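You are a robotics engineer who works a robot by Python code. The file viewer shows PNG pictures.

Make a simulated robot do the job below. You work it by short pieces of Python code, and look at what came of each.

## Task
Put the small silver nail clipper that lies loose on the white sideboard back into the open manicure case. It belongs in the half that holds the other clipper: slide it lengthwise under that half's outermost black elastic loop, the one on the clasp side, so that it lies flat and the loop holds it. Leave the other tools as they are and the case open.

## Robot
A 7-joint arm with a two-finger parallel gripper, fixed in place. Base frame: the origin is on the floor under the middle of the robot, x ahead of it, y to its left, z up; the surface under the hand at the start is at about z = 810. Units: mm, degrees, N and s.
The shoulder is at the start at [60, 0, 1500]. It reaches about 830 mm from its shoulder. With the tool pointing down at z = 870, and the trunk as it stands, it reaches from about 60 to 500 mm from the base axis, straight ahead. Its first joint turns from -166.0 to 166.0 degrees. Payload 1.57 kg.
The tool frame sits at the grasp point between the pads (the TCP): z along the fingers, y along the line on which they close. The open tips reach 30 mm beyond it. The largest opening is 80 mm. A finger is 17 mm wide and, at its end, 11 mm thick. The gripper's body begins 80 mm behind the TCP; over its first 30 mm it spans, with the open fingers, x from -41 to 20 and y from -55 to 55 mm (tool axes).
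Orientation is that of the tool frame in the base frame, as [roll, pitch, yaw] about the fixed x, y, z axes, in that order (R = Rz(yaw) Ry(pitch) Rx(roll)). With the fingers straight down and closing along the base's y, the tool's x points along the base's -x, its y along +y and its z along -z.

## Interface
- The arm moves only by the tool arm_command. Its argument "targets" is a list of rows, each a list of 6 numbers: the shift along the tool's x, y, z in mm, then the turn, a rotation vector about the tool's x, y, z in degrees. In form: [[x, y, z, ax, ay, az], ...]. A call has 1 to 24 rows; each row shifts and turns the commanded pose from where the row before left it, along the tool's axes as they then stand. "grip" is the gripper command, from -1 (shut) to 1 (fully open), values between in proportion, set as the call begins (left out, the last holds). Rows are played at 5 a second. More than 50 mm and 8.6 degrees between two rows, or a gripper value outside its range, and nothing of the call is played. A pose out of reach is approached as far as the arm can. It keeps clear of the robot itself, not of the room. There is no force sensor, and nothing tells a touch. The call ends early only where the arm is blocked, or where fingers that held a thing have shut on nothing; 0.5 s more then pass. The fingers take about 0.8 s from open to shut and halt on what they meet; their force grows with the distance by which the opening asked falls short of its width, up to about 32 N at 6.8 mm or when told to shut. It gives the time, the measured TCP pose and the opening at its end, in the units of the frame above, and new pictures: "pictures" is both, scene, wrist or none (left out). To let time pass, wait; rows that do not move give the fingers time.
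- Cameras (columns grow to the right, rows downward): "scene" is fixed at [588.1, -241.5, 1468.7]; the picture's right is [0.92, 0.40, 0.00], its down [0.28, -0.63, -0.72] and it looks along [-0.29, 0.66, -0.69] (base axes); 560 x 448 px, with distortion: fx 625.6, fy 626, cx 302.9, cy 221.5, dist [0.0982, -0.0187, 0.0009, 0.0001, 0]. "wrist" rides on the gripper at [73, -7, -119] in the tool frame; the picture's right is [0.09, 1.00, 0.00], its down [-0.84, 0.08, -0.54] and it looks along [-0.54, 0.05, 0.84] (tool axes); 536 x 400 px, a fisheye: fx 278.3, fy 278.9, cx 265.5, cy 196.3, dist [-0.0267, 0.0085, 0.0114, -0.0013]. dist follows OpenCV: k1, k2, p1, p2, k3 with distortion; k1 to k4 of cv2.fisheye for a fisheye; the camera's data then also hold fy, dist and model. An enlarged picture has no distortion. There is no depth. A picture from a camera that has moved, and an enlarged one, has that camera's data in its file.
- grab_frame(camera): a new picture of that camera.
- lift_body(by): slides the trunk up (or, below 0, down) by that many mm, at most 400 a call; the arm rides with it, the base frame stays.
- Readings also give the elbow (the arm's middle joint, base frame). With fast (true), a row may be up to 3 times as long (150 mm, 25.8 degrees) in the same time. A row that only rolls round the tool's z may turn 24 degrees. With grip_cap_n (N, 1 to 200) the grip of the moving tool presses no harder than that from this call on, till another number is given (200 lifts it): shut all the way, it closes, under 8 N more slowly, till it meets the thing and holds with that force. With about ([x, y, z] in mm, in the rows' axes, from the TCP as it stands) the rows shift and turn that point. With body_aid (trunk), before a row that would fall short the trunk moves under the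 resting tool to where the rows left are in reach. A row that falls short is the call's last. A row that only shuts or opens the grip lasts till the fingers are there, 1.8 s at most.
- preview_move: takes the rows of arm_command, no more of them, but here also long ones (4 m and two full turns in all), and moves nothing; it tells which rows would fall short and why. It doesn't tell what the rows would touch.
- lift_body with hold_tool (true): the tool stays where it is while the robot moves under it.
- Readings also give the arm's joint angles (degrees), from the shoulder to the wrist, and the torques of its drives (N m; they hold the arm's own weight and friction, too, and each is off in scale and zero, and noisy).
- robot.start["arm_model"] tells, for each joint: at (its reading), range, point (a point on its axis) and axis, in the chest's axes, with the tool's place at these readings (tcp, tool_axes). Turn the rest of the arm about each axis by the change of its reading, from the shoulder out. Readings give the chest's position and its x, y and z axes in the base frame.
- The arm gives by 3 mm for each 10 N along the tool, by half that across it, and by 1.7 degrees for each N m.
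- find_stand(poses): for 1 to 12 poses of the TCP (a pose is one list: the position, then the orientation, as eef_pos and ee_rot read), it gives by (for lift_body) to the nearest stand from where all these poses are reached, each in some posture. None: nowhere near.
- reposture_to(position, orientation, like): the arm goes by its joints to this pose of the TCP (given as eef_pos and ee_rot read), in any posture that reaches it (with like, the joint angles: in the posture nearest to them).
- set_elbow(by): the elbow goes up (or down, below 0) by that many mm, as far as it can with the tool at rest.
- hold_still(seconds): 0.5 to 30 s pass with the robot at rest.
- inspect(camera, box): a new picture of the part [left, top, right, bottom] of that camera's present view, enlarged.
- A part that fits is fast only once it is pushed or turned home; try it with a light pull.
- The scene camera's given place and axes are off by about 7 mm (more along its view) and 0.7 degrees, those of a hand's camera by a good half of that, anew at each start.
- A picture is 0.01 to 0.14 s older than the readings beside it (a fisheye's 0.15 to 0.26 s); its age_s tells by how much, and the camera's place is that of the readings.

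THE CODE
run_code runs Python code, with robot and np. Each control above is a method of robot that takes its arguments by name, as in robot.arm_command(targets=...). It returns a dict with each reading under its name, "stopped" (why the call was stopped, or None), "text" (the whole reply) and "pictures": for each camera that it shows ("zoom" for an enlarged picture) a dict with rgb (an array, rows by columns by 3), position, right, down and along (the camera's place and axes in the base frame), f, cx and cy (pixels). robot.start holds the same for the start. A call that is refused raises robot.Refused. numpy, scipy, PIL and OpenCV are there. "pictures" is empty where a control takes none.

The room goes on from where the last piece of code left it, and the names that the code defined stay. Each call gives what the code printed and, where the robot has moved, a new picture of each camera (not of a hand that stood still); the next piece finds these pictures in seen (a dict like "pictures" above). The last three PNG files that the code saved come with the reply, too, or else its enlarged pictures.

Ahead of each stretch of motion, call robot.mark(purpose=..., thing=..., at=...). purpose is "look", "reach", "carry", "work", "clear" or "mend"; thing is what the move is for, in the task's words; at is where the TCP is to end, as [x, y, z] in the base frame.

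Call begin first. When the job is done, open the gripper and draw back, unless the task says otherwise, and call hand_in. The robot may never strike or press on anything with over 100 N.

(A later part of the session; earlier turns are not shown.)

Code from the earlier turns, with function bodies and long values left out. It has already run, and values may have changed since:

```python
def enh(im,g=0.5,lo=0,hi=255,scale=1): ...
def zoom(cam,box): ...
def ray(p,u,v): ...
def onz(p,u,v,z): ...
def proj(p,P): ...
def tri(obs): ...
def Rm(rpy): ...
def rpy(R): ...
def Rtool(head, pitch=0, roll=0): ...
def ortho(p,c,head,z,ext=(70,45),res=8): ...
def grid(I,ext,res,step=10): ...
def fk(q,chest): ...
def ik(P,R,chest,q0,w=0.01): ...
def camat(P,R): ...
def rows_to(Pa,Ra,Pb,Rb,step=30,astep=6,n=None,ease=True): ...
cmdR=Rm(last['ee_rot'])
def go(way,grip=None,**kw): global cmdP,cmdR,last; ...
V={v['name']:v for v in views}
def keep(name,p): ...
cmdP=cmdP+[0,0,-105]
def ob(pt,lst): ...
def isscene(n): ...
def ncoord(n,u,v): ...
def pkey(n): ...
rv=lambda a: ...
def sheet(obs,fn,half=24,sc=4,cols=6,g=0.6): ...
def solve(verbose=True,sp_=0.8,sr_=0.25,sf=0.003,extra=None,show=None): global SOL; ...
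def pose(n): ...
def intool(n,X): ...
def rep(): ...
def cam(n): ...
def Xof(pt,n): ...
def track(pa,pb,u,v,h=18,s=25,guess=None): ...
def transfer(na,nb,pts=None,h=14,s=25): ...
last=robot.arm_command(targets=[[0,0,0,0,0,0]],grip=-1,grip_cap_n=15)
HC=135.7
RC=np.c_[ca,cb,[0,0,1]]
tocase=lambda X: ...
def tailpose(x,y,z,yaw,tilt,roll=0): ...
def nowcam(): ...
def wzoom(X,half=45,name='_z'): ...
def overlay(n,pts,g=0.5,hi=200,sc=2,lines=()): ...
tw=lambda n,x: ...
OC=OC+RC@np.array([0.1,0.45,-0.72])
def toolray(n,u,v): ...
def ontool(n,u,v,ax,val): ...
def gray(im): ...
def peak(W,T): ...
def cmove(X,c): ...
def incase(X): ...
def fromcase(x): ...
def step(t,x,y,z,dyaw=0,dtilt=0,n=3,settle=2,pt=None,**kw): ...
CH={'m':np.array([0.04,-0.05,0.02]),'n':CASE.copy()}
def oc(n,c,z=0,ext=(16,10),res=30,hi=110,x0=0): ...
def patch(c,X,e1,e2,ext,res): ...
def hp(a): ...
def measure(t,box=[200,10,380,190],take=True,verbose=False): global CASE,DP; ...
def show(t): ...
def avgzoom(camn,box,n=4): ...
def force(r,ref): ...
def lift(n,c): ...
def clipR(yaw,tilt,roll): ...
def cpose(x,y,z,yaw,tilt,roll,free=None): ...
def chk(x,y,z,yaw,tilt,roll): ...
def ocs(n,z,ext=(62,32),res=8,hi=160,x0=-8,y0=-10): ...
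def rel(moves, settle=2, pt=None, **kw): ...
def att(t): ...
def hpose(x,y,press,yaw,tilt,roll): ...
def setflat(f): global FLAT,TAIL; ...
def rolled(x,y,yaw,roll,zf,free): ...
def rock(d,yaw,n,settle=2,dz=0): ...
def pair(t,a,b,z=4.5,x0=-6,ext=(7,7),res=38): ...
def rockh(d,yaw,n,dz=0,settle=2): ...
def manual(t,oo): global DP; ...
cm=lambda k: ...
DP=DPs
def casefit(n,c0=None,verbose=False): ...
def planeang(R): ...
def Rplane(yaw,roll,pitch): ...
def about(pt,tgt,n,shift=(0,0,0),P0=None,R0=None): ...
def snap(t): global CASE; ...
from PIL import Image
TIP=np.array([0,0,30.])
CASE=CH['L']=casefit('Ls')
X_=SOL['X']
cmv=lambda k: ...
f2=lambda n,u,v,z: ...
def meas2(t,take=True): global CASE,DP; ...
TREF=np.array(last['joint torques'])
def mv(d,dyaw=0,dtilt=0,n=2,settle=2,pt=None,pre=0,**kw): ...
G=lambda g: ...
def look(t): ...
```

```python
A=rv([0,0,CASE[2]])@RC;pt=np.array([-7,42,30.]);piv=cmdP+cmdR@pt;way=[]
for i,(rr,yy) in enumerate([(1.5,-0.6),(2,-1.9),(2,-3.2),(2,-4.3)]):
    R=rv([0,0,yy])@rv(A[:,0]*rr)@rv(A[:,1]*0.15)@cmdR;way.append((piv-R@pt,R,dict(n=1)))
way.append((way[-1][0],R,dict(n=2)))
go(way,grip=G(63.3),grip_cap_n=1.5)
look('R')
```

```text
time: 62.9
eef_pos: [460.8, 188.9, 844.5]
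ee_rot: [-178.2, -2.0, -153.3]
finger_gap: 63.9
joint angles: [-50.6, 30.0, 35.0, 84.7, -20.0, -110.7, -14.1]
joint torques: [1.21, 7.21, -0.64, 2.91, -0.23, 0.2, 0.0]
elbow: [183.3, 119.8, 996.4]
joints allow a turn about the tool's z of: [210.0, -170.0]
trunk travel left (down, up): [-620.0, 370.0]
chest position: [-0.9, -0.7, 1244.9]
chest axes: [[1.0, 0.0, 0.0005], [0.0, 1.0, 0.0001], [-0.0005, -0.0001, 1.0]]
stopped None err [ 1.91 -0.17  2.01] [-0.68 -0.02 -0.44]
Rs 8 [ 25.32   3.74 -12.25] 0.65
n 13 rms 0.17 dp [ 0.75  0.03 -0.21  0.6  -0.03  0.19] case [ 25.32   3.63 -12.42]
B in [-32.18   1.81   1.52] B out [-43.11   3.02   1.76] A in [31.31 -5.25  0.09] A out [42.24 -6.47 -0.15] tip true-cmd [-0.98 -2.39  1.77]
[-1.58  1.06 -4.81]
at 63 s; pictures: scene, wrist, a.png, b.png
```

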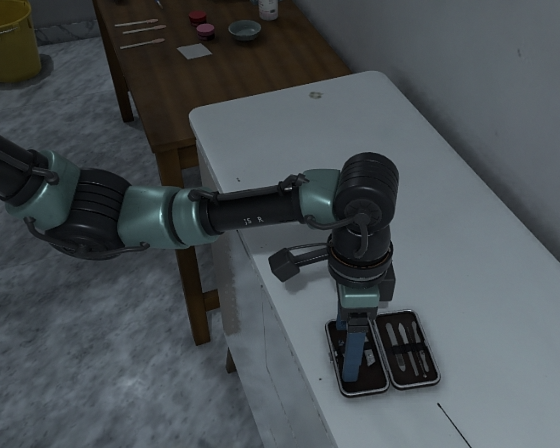

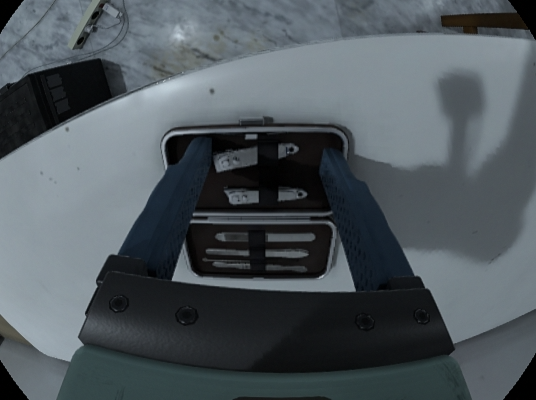

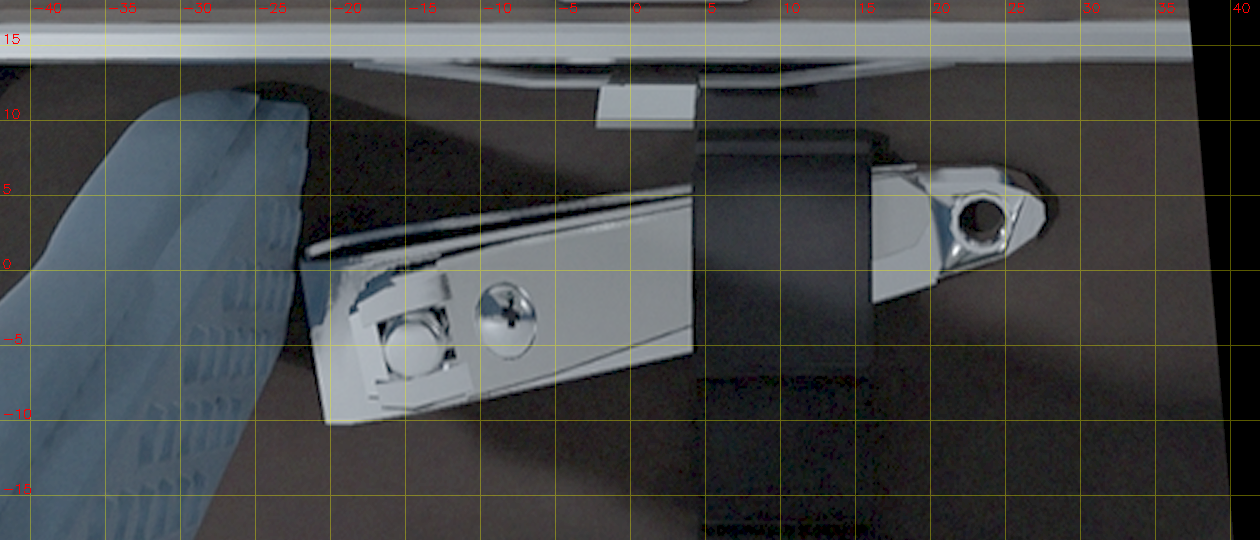

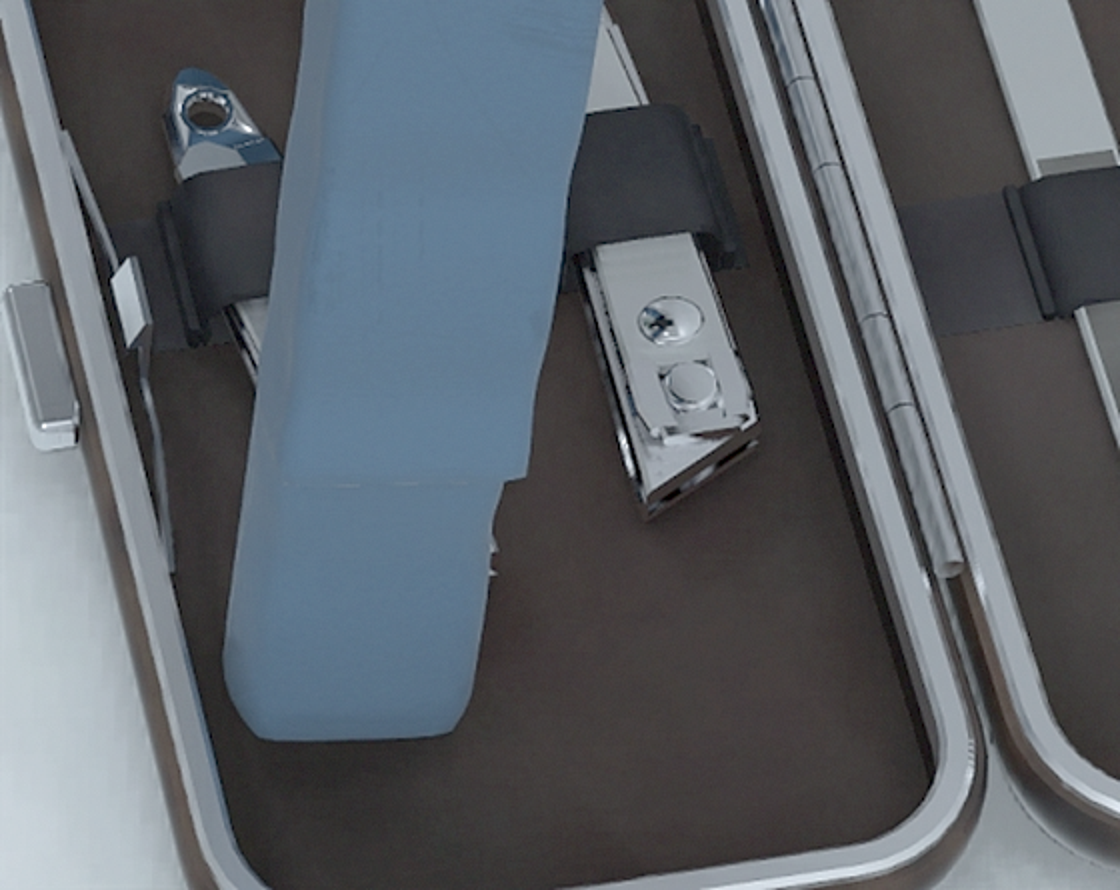

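```python
A=rv([0,0,CASE[2]])@RC;pt=np.array([0,38.5,30.]);piv=cmdP+cmdR@pt
R=rv([0,0,7.3])@cmdR
go([(piv-R@pt,R,dict(n=2)),(piv-R@pt,R,dict(n=2))])
look('S')
```

```text
time: 63.8
eef_pos: [465.2, 189.1, 843.8]
ee_rot: [-177.8, -1.7, -146.0]
finger_gap: 63.4
joint angles: [-49.4, 30.1, 33.0, 84.0, -19.6, -110.0, -20.6]
joint torques: [0.4, 8.25, -1.18, 3.23, 0.12, 0.41, -0.01]
elbow: [186.1, 121.2, 998.2]
joints allow a turn about the tool's z of: [220.0, -170.0]
trunk travel left (down, up): [-620.0, 370.0]
chest position: [-0.9, -0.9, 1244.9]
chest axes: [[1.0, 0.0, 0.0006], [0.0, 1.0, 0.0003], [-0.0006, -0.0003, 1.0]]
stopped None err [ 2.28 -2.45  1.31] [-0.28 -0.32 -0.43]
Ss 8 [ 25.26   3.63 -12.3 ] 0.6
n 13 rms 0.1 dp [ 0.08  1.4   0.61  0.65 -0.11 -0.21] case [ 25.35   3.66 -12.21]
B in [-33.24  -6.24   1.88] B out [-44.24  -6.31   2.21] A in [30.13 -5.86 -0.03] A out [41.12 -5.79 -0.36] tip true-cmd [-1.78 -1.79  1.9 ]
[-0.81 -0.54 -3.81]
at 64 s; pictures: scene, wrist, a.png, b.png
```

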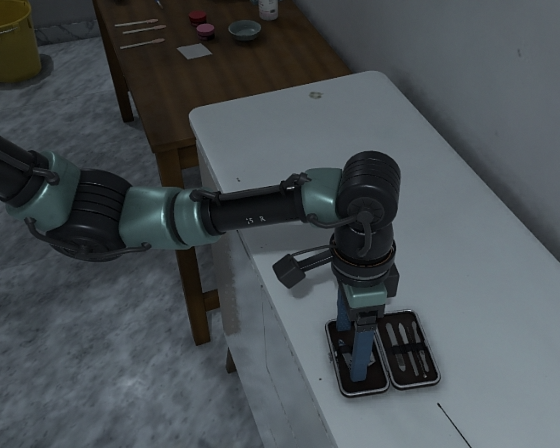

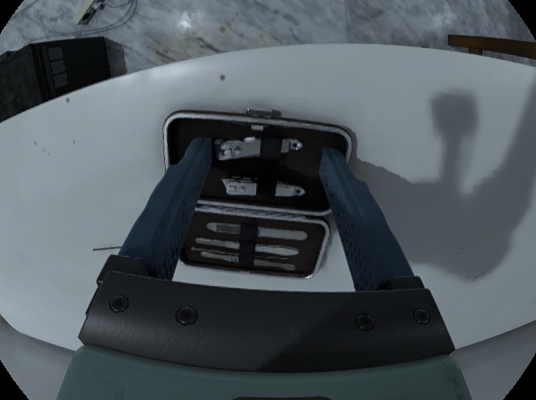

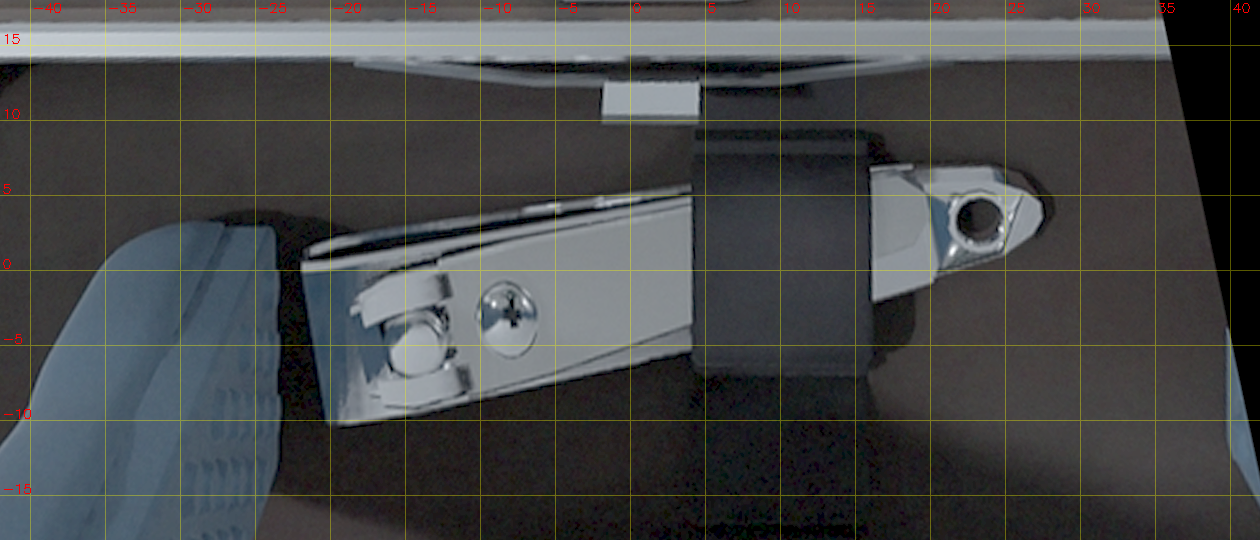

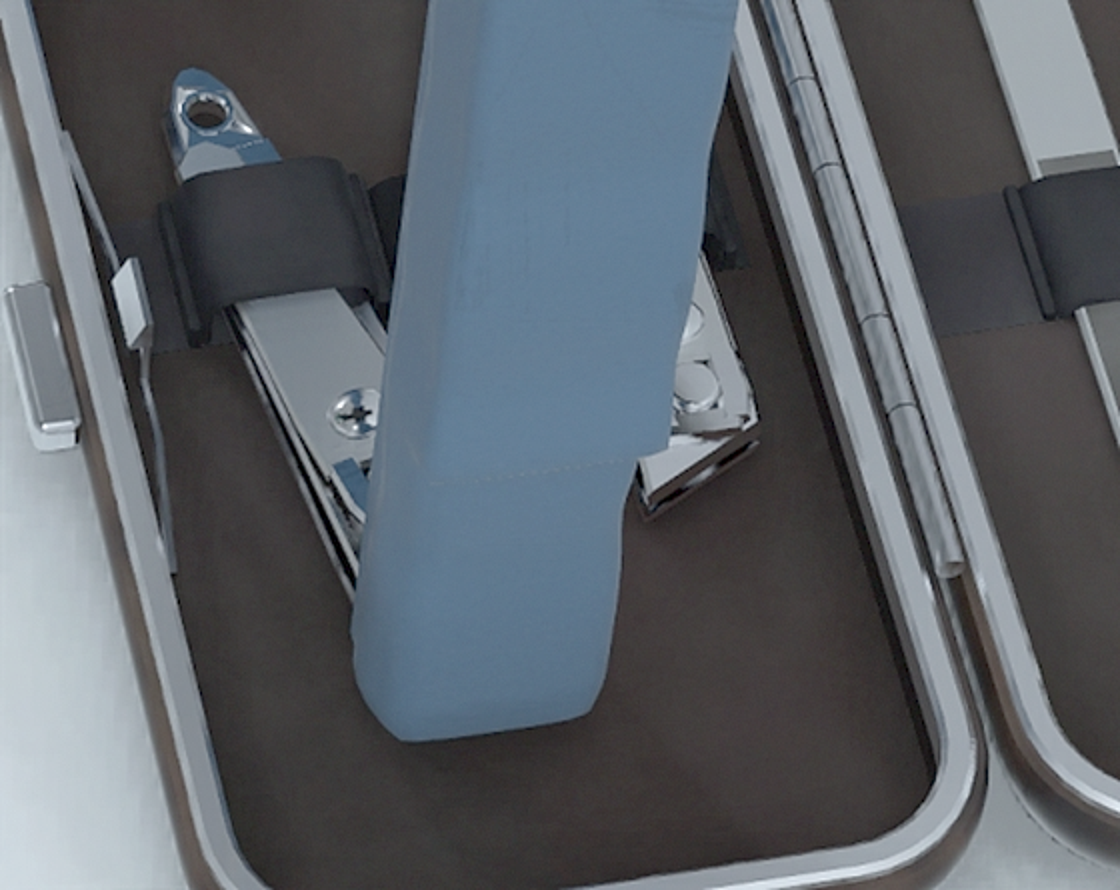

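```python
A=rv([0,0,CASE[2]])@RC;pt=np.array([-7,38.5,30.]);piv=cmdP+cmdR@pt
R=rv([0,0,-7.3])@cmdR;Pn=piv-R@pt+A@[1.0,0,0]
go([(Pn,R,dict(n=3,ease=False)),(Pn,R,dict(n=2))],grip=G(59.8),grip_cap_n=7.5)
look('U')
```

```text
time: 64.9
eef_pos: [461.0, 188.8, 843.8]
ee_rot: [-177.9, -1.5, -153.2]
finger_gap: 60.5
joint angles: [-50.7, 29.5, 34.5, 85.3, -19.8, -110.5, -13.6]
joint torques: [-0.28, 7.06, -0.83, 2.6, 0.18, -0.04, 0.02]
elbow: [181.0, 120.6, 994.8]
joints allow a turn about the tool's z of: [210.0, -170.0]
trunk travel left (down, up): [-620.0, 370.0]
chest position: [-0.7, -0.9, 1244.9]
chest axes: [[1.0, 0.0, 0.0003], [0.0, 1.0, 0.0003], [-0.0003, -0.0003, 1.0]]
stopped None err [ 3.11 -1.88  1.31] [-0.38 -0.52 -0.52]
Us 8 [ 24.37   3.71 -12.6 ] 0.42
n 13 rms 0.18 dp [ 0.7   0.84  0.56  0.55 -0.02  0.2 ] case [ 24.25   3.73 -12.74]
B in [-29.13   0.79   1.73] B out [-40.07   1.92   2.05] A in [31.02 -5.44  0.02] A out [41.96 -6.58 -0.29] tip true-cmd [-2.55 -3.09  1.85]
[ 0.37  0.89 -5.29]
at 65 s; pictures: scene, wrist, a.png, b.png
```

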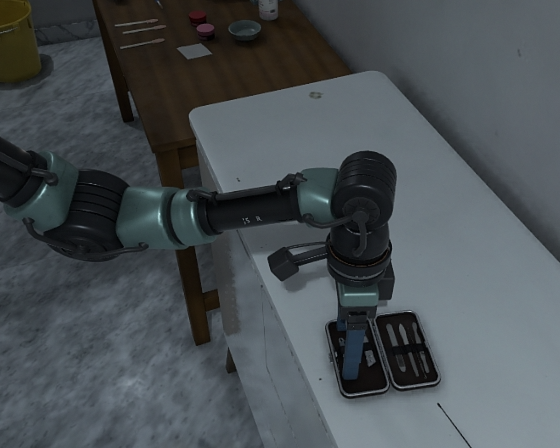

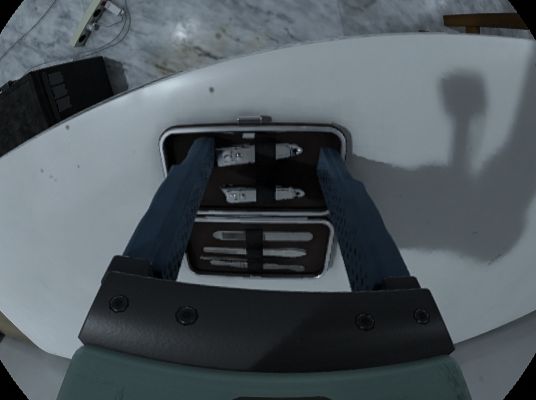

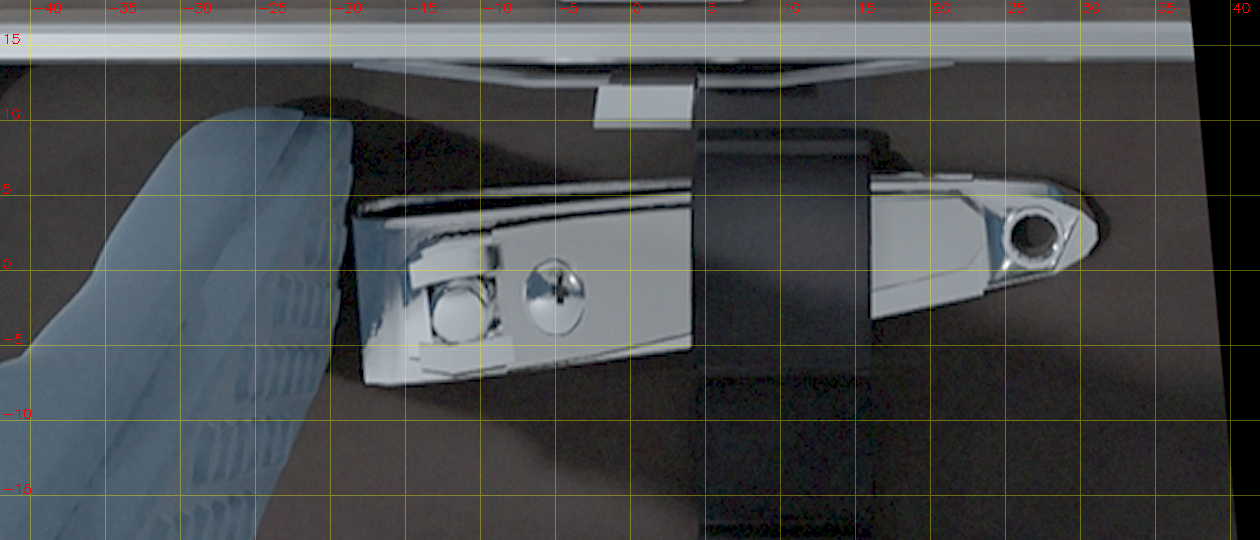

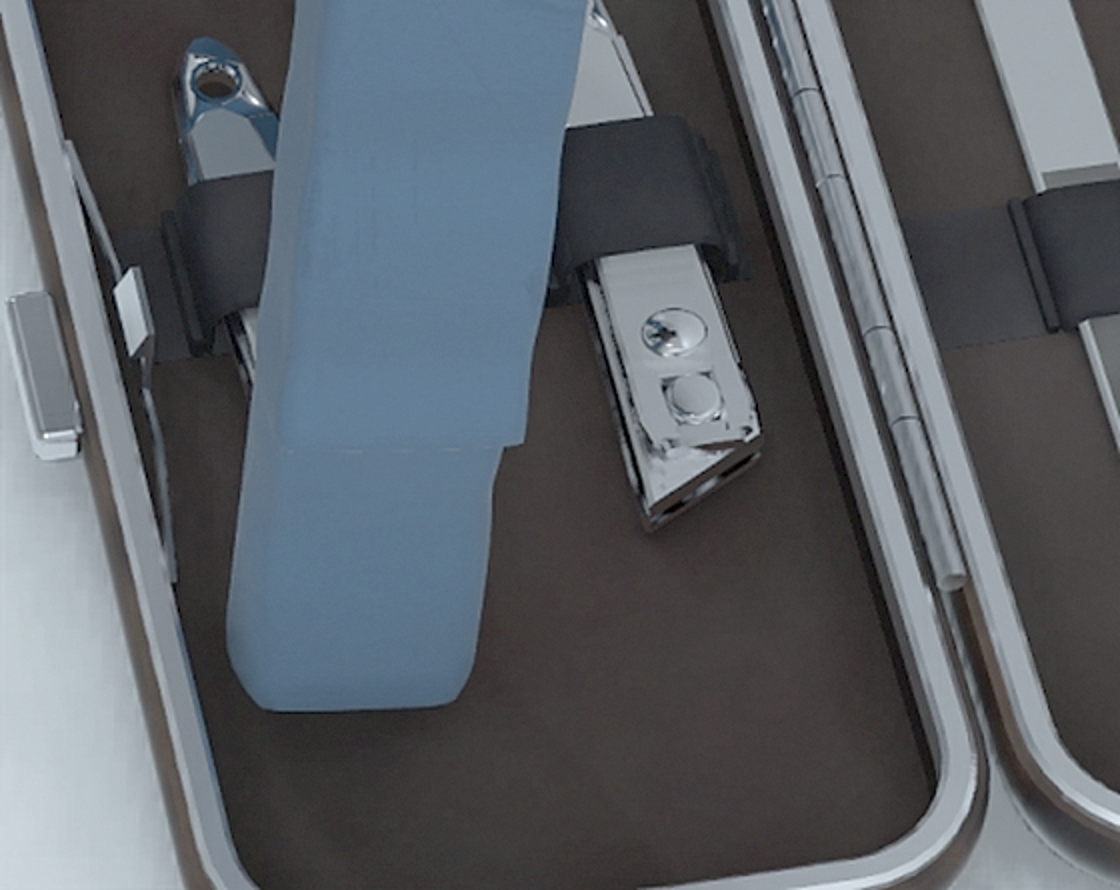

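```python
A=rv([0,0,CASE[2]])@RC;pt=np.array([-7,36.5,30.]);piv=cmdP+cmdR@pt
R=rv([0,0,-2.3])@cmdR;Pn=piv-R@pt
go([(Pn,R,dict(n=1)),(Pn,R,dict(n=2))],grip=G(56.9))
look('W')
```

```text
time: 65.6
eef_pos: [458.6, 189.9, 843.3]
ee_rot: [-177.8, -1.7, -155.7]
finger_gap: 57.4
joint angles: [-51.1, 29.5, 34.8, 85.4, -20.0, -110.8, -11.3]
joint torques: [0.39, 7.18, -0.73, 2.66, -0.04, 0.09, 0.05]
elbow: [178.9, 124.3, 994.6]
joints allow a turn about the tool's z of: [210.0, -180.0]
trunk travel left (down, up): [-620.0, 370.0]
chest position: [-0.7, -0.8, 1244.9]
chest axes: [[1.0, 0.0, 0.0004], [0.0, 1.0, 0.0002], [-0.0004, -0.0002, 1.0]]
stopped None err [ 2.08 -0.39  0.81] [-0.29 -0.32 -0.33]
Ws 9 [ 24.09   4.28 -12.86] 0.68
n 13 rms 0.18 dp [ 1.04  0.04  1.14  0.57 -0.05  0.22] case [ 24.03   4.24 -13.03]
B in [-25.74   2.98   1.81] B out [-36.63   4.53   2.14] A in [31.06 -5.09  0.1 ] A out [41.95 -6.64 -0.23] tip true-cmd [-1.62 -2.81  1.92]
[-0.68  0.98 -5.15]
at 66 s; pictures: scene, wrist, a.png, b.png
```

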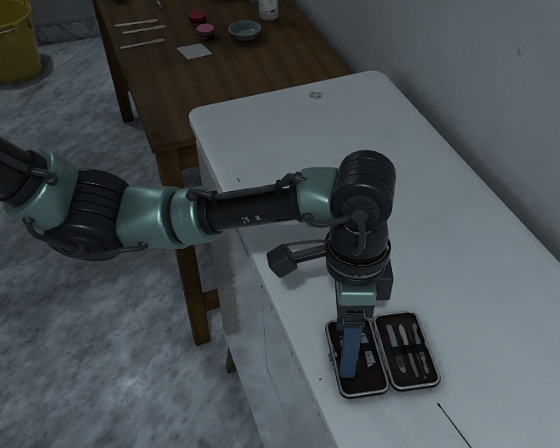

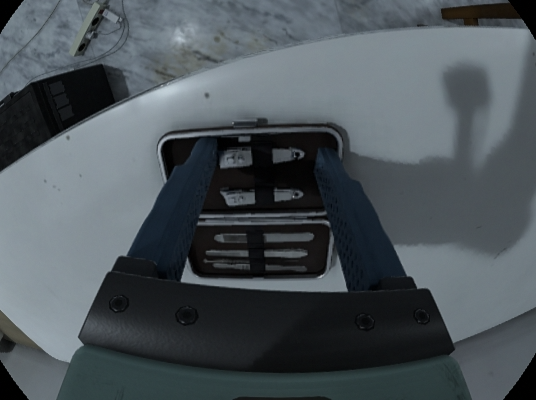

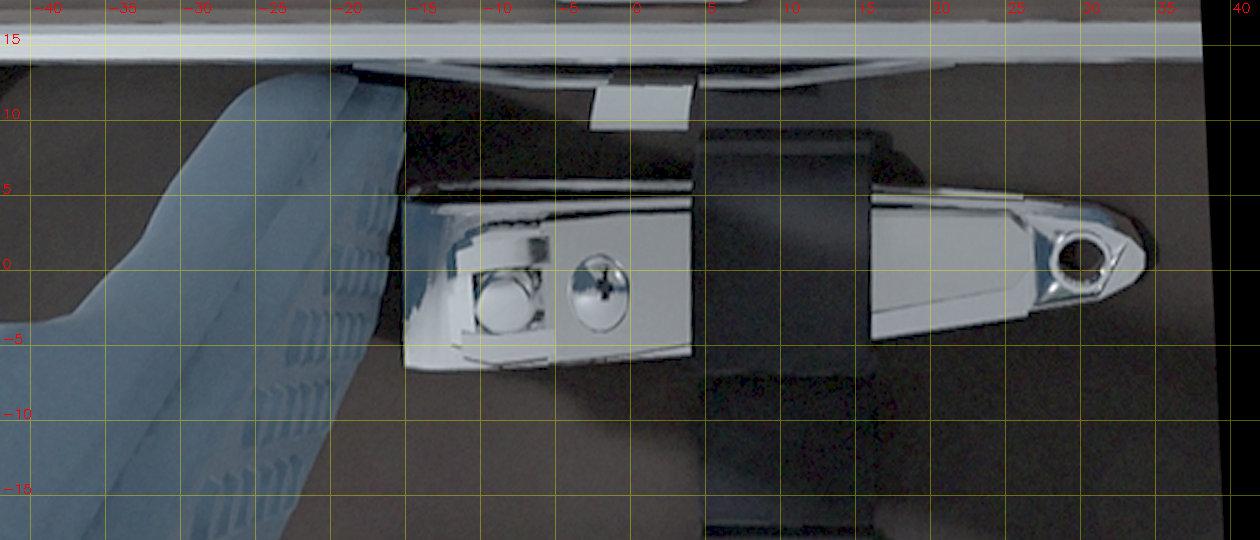

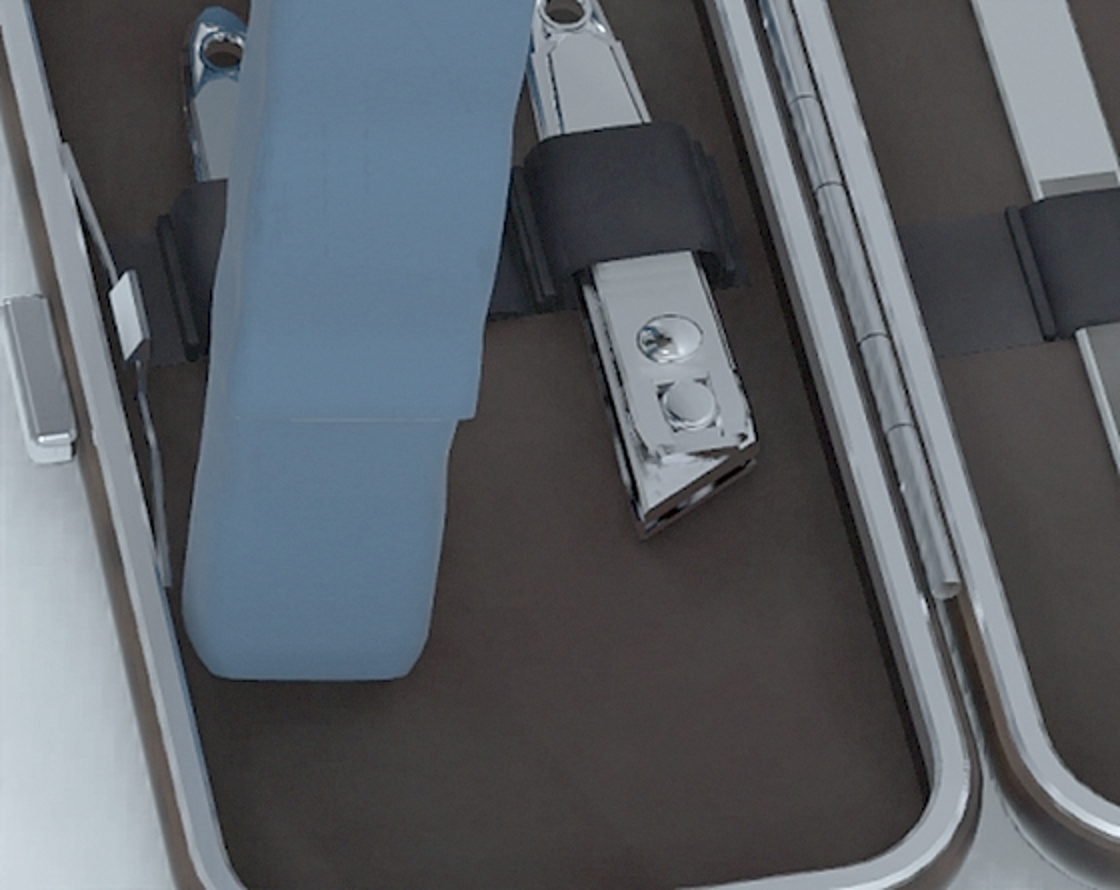

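```python
A=rv([0,0,CASE[2]])@RC;P0=cmdP.copy()
Pend=P0+A@[25,45,135]
robot.mark(purpose='clear',thing='small silver nail clipper',at=[float(a) for a in Pend])
go([(P0+A@[-1.6,-1.0,3.5],cmdR,dict(n=1)),(P0+A@[-2.8,-1.8,12],cmdR,dict(n=1)),(P0+A@[-2.8,-1.8,34],cmdR,dict(n=1))],grip=G(60.8))
keep('Y1',zoom('wrist',[190,90,340,220]))
go([(Pend,cmdR,dict(n=5))],grip=1,grip_cap_n=200)
keep('Zs',zoom('scene',[325,325,415,415]));CASE=CH['Z']=casefit('Zs')
keep('Z2',zoom('scene',[328,322,398,378]));keep('Z3',zoom('scene',[300,285,490,437]))
enh(V['Y1']['p']['rgb'],0.6,0,220,2).save('a.png');enh(V['Z2']['p']['rgb'],0.6,0,200,2).save('b.png');enh(V['Z3']['p']['rgb'],0.7,0,200,2).save('c.png')
```

```text
time: 66.8
eef_pos: [461.1, 186.6, 875.4]
ee_rot: [-177.6, -2.1, -156.0]
finger_gap: 60.4
joint angles: [-52.4, 32.7, 37.3, 88.1, -23.9, -115.2, -14.3]
joint torques: [1.03, 9.94, -1.94, 4.06, 0.11, 0.15, -0.03]
elbow: [185.7, 133.1, 1005.8]
joints allow a turn about the tool's z of: [210.0, -150.0]
trunk travel left (down, up): [-620.0, 370.0]
chest position: [0.1, 0.1, 1244.8]
chest axes: [[1.0, 0.0, -0.0001], [0.0, 1.0, 0.0001], [0.0001, -0.0001, 1.0]]
stopped None err [ 1.56 -2.31 -1.09] [-0.1   0.09 -0.04]
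time: 68.3
eef_pos: [406.6, 186.3, 977.0]
ee_rot: [-177.7, -2.0, -156.0]
finger_gap: 79.6
joint angles: [-79.4, 56.5, 71.0, 107.6, -63.9, -115.2, -41.1]
joint torques: [0.34, 8.96, -4.06, 2.48, 0.14, 0.07, 0.01]
elbow: [135.6, 249.7, 1085.6]
joints allow a turn about the tool's z of: [220.0, -130.0]
trunk travel left (down, up): [-620.0, 370.0]
chest position: [1.4, 0.2, 1242.9]
chest axes: [[1.0, 0.0, -0.0001], [0.0, 1.0, 0.0], [0.0001, 0.0, 1.0]]
stopped None err [ 1.46 -0.75 -0.49] [-0.2  -0.01 -0.04]
Zs 9 [ 24.43   4.3  -13.16] 0.59
at 68 s; pictures: scene, wrist, a.png, b.png, c.png
```

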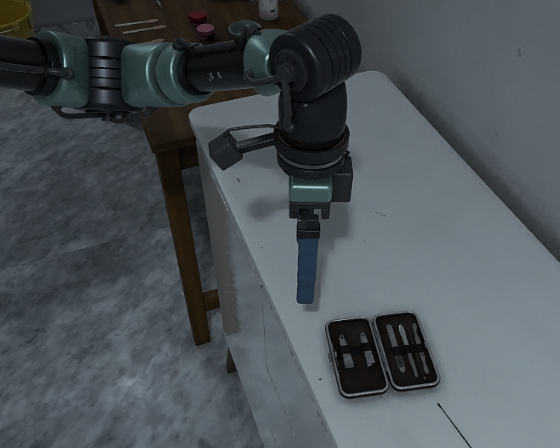

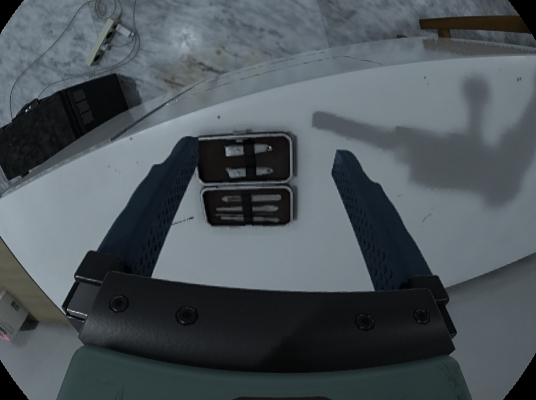

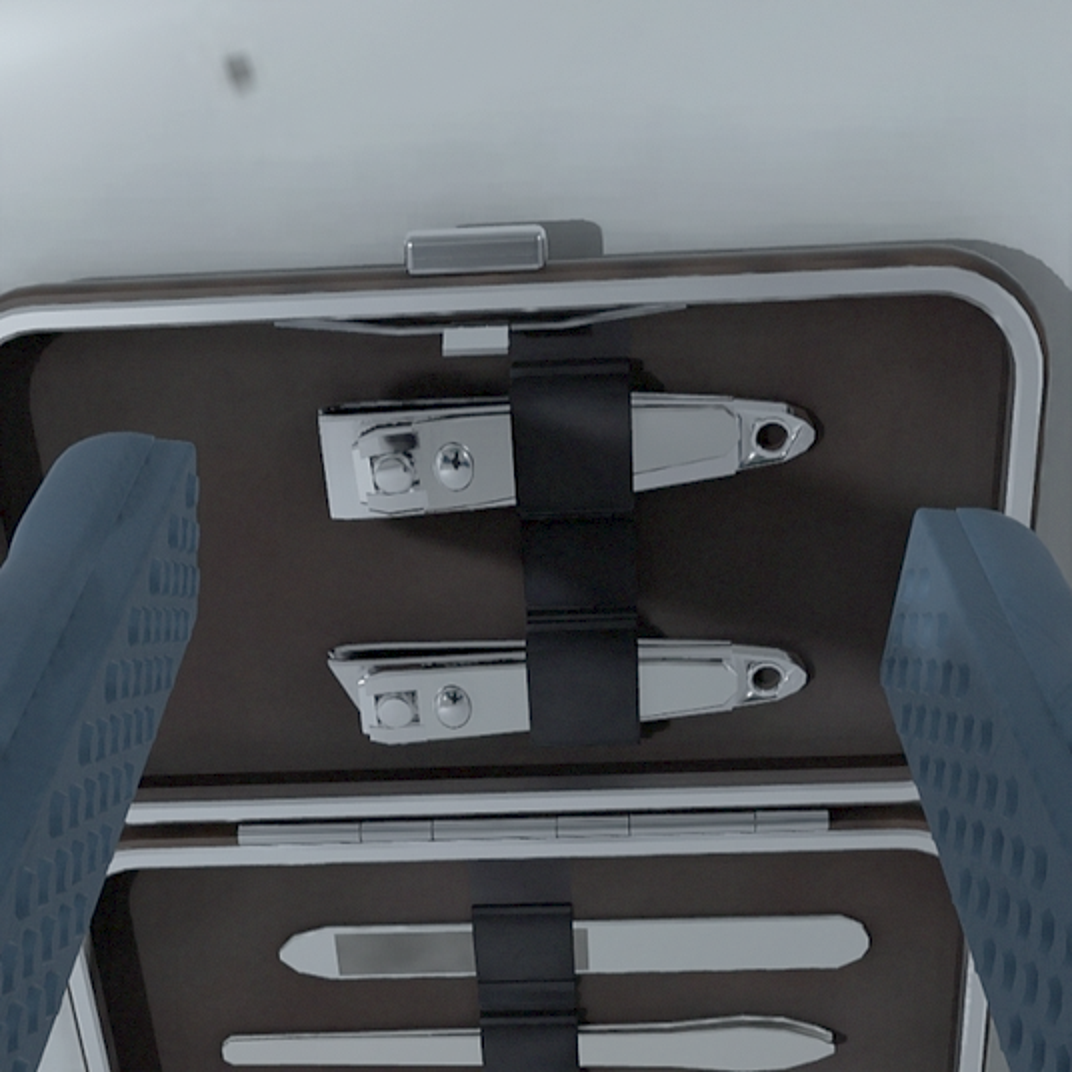

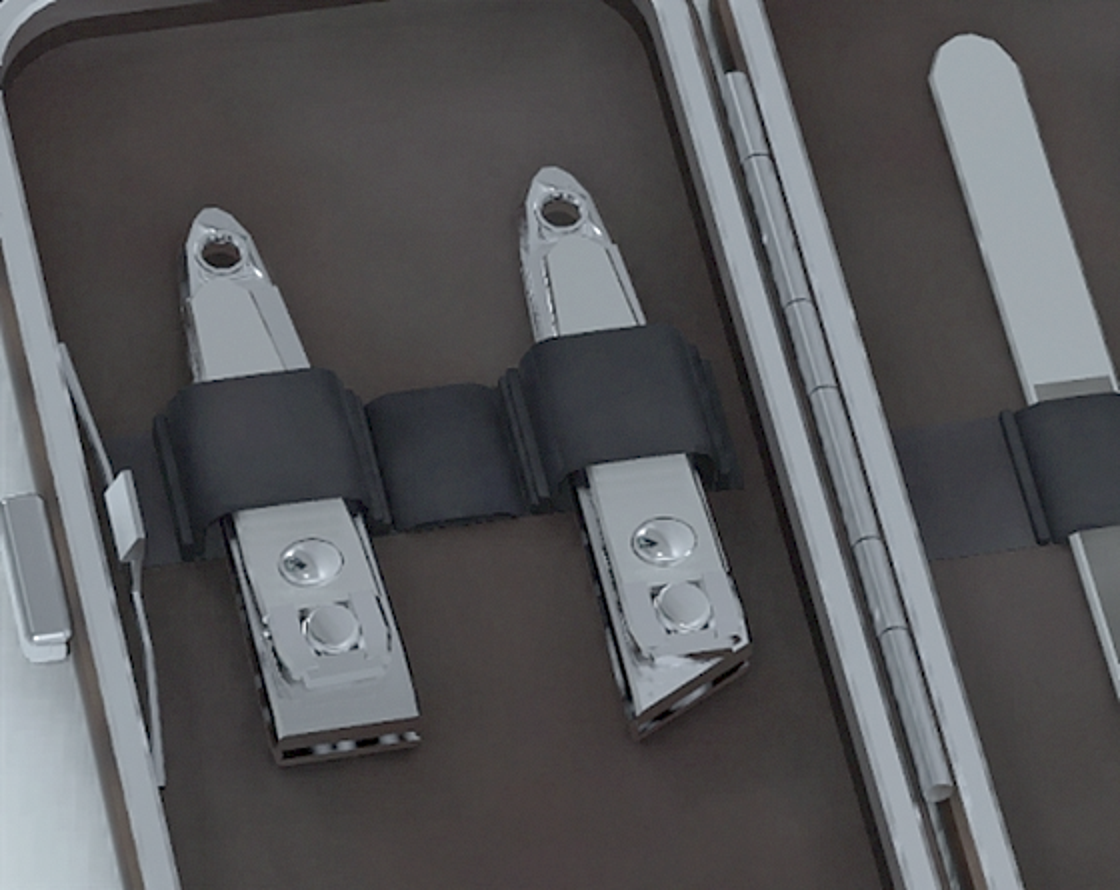

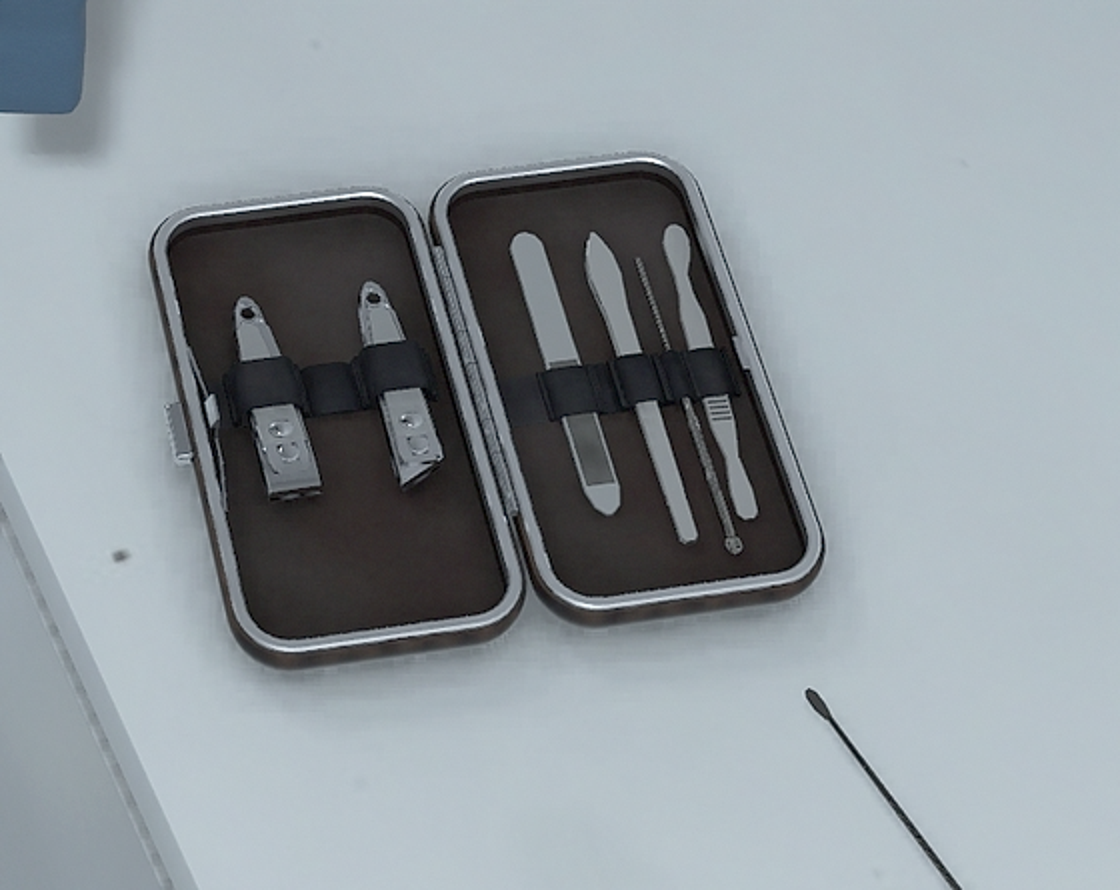

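```python
SOL['dp'][pkey('Y1')]=DP.copy()
manual_t='Y';V['Yw']=V['Y1']
manual('Y',[('Y1','spot',238,72),('Y1',cmv('ohole'),766,679),('Y1',cmv('obump'),454,706),('Y1',cmv('opin'),395,709)])
h=lambda u,v:((u-.5)/2,(v-.5)/2)
pts={}
for k,a,b in[('hole',(771,438),(219,252)),('bump',(455,466),(311,562)),('pin',(393,476),(331,626))]:
    X,e=tri([(cam('Y1'),*h(*a)),(cam('Z2'),*h(*b))]);pts[k]=incase(X);print(k,pts[k],e,'height when flat on table',X_[k][2]-810.44)
d=pts['hole']-pts['pin'];d0=X_['hole']-X_['pin']
print('yaw',np.degrees(np.arctan2(d[1],d[0])),'tilt vs flat',np.degrees(np.arcsin(d[2]/np.linalg.norm(d))-np.arcsin(d0[2]/np.linalg.norm(d0))))
for nm,x in[('clipper half',[-8,-12,0]),('hinge',[-8,-43,0]),('other half',[-8,-74,0]),('worst corner',[48,19,0])]:
    print(nm,round(float(np.linalg.norm(fromcase(x)-OC-RC@np.array(x))),1))
now=robot.grab_frame(camera='scene')['pictures']['scene']['rgb']
Image.fromarray(np.hstack([robot.start['pictures']['scene']['rgb'],now])).resize((1680,672),Image.LANCZOS).save('a.png')
o=lambda n,c:np.array(enh(ortho(cam(n),cmove(OC+RC@np.array([-8,-43,0]),c),HC+c[2],OC[2]+2,(62,66),5),0.6,0,200))
Image.fromarray(np.hstack([o('z2',np.zeros(3)),o('Z3',CASE)])).save('b.png')
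```

```text
Y res [ 0.3 -0.   0.3 -0.4 -1.1 -0.3  0.2  0.8] dp [ 0.13  0.78  0.71  0.04 -0.07 -0.09] 
finger [-15.89   9.82  33.63] true-cmd [-2.28 -0.08 -0.38]
hole [20.39 -0.33  2.07] [0.15, 0.15] height when flat on table 2.1468029351731275
bump [-11.51  -0.7    6.3 ] [0.01, 0.01] height when flat on table 6.575342850944139
pin [-17.78  -1.04   7.15] [0.14, 0.14] height when flat on table 7.487843328090321
yaw 1.0687504673802155 tilt vs flat 0.381788354571715
clipper half 22.8
hinge 16.5
other half 11.2
worst corner 28.4
at 68 s; pictures: a.png, b.png
```

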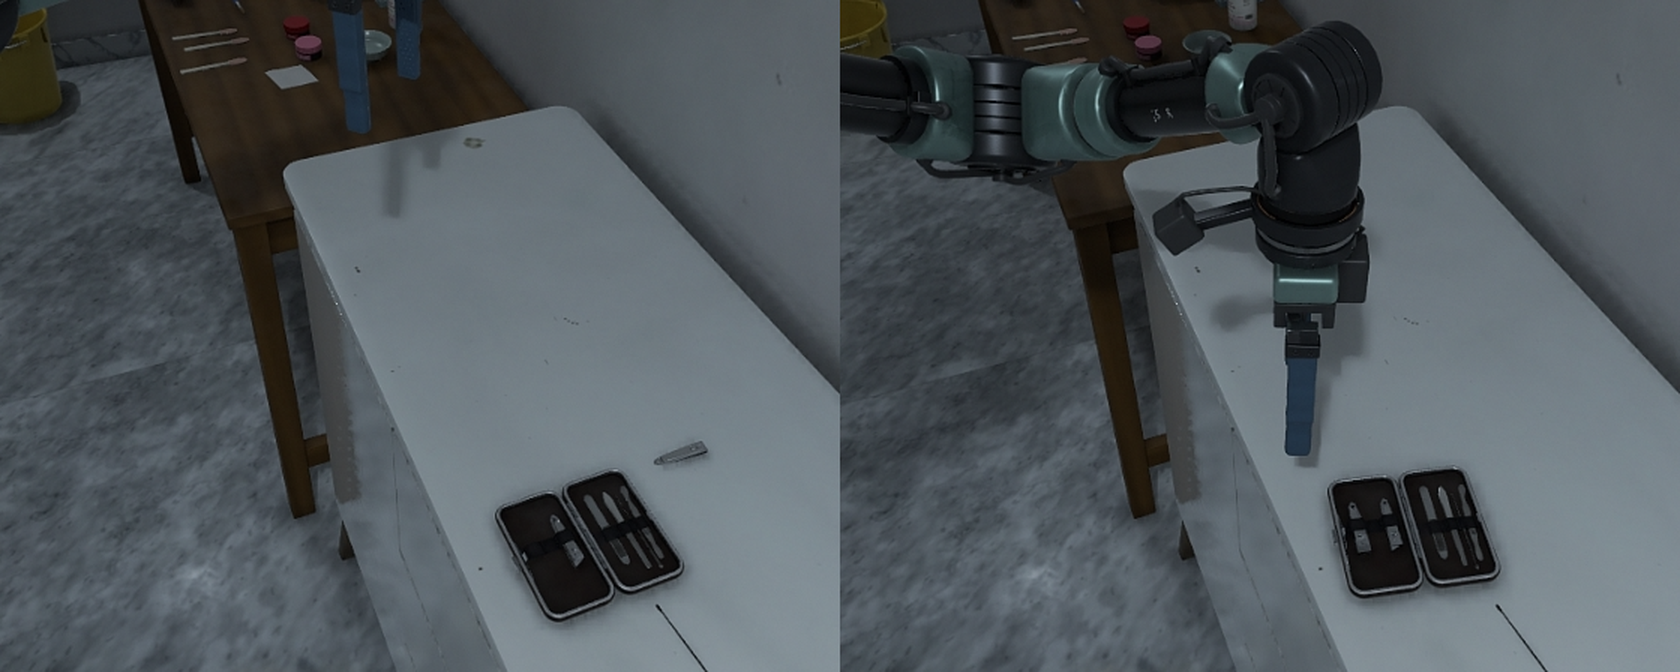

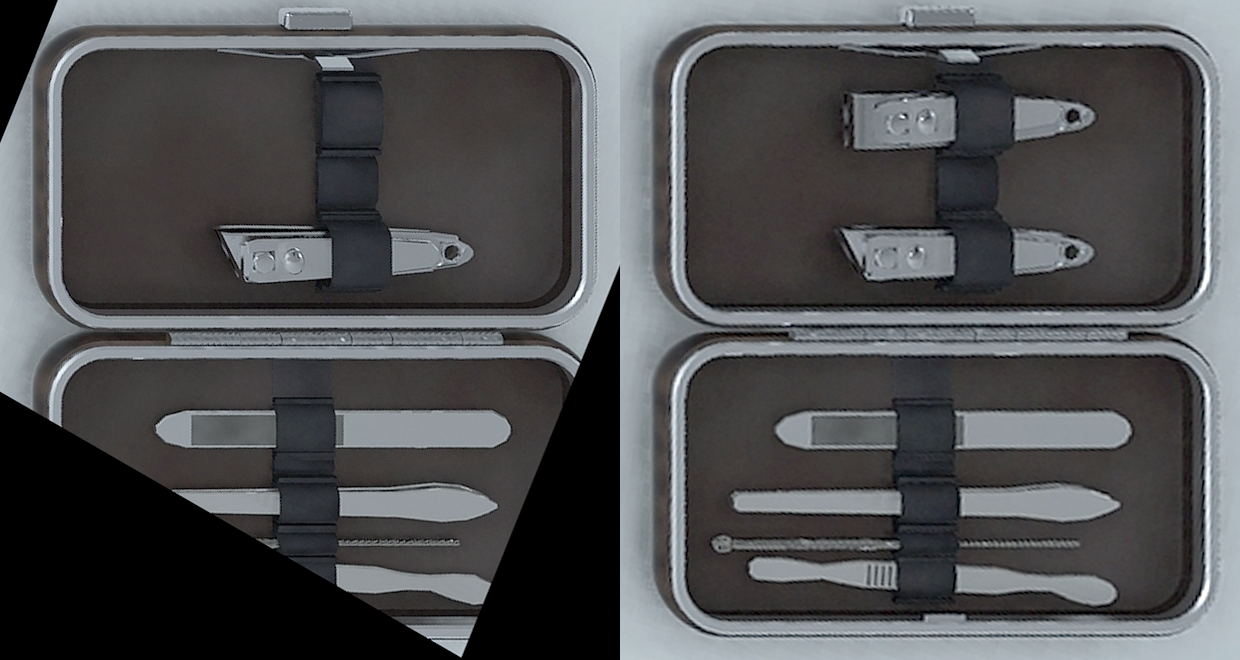

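Request:
hand_in()

```text
Handed in.
```

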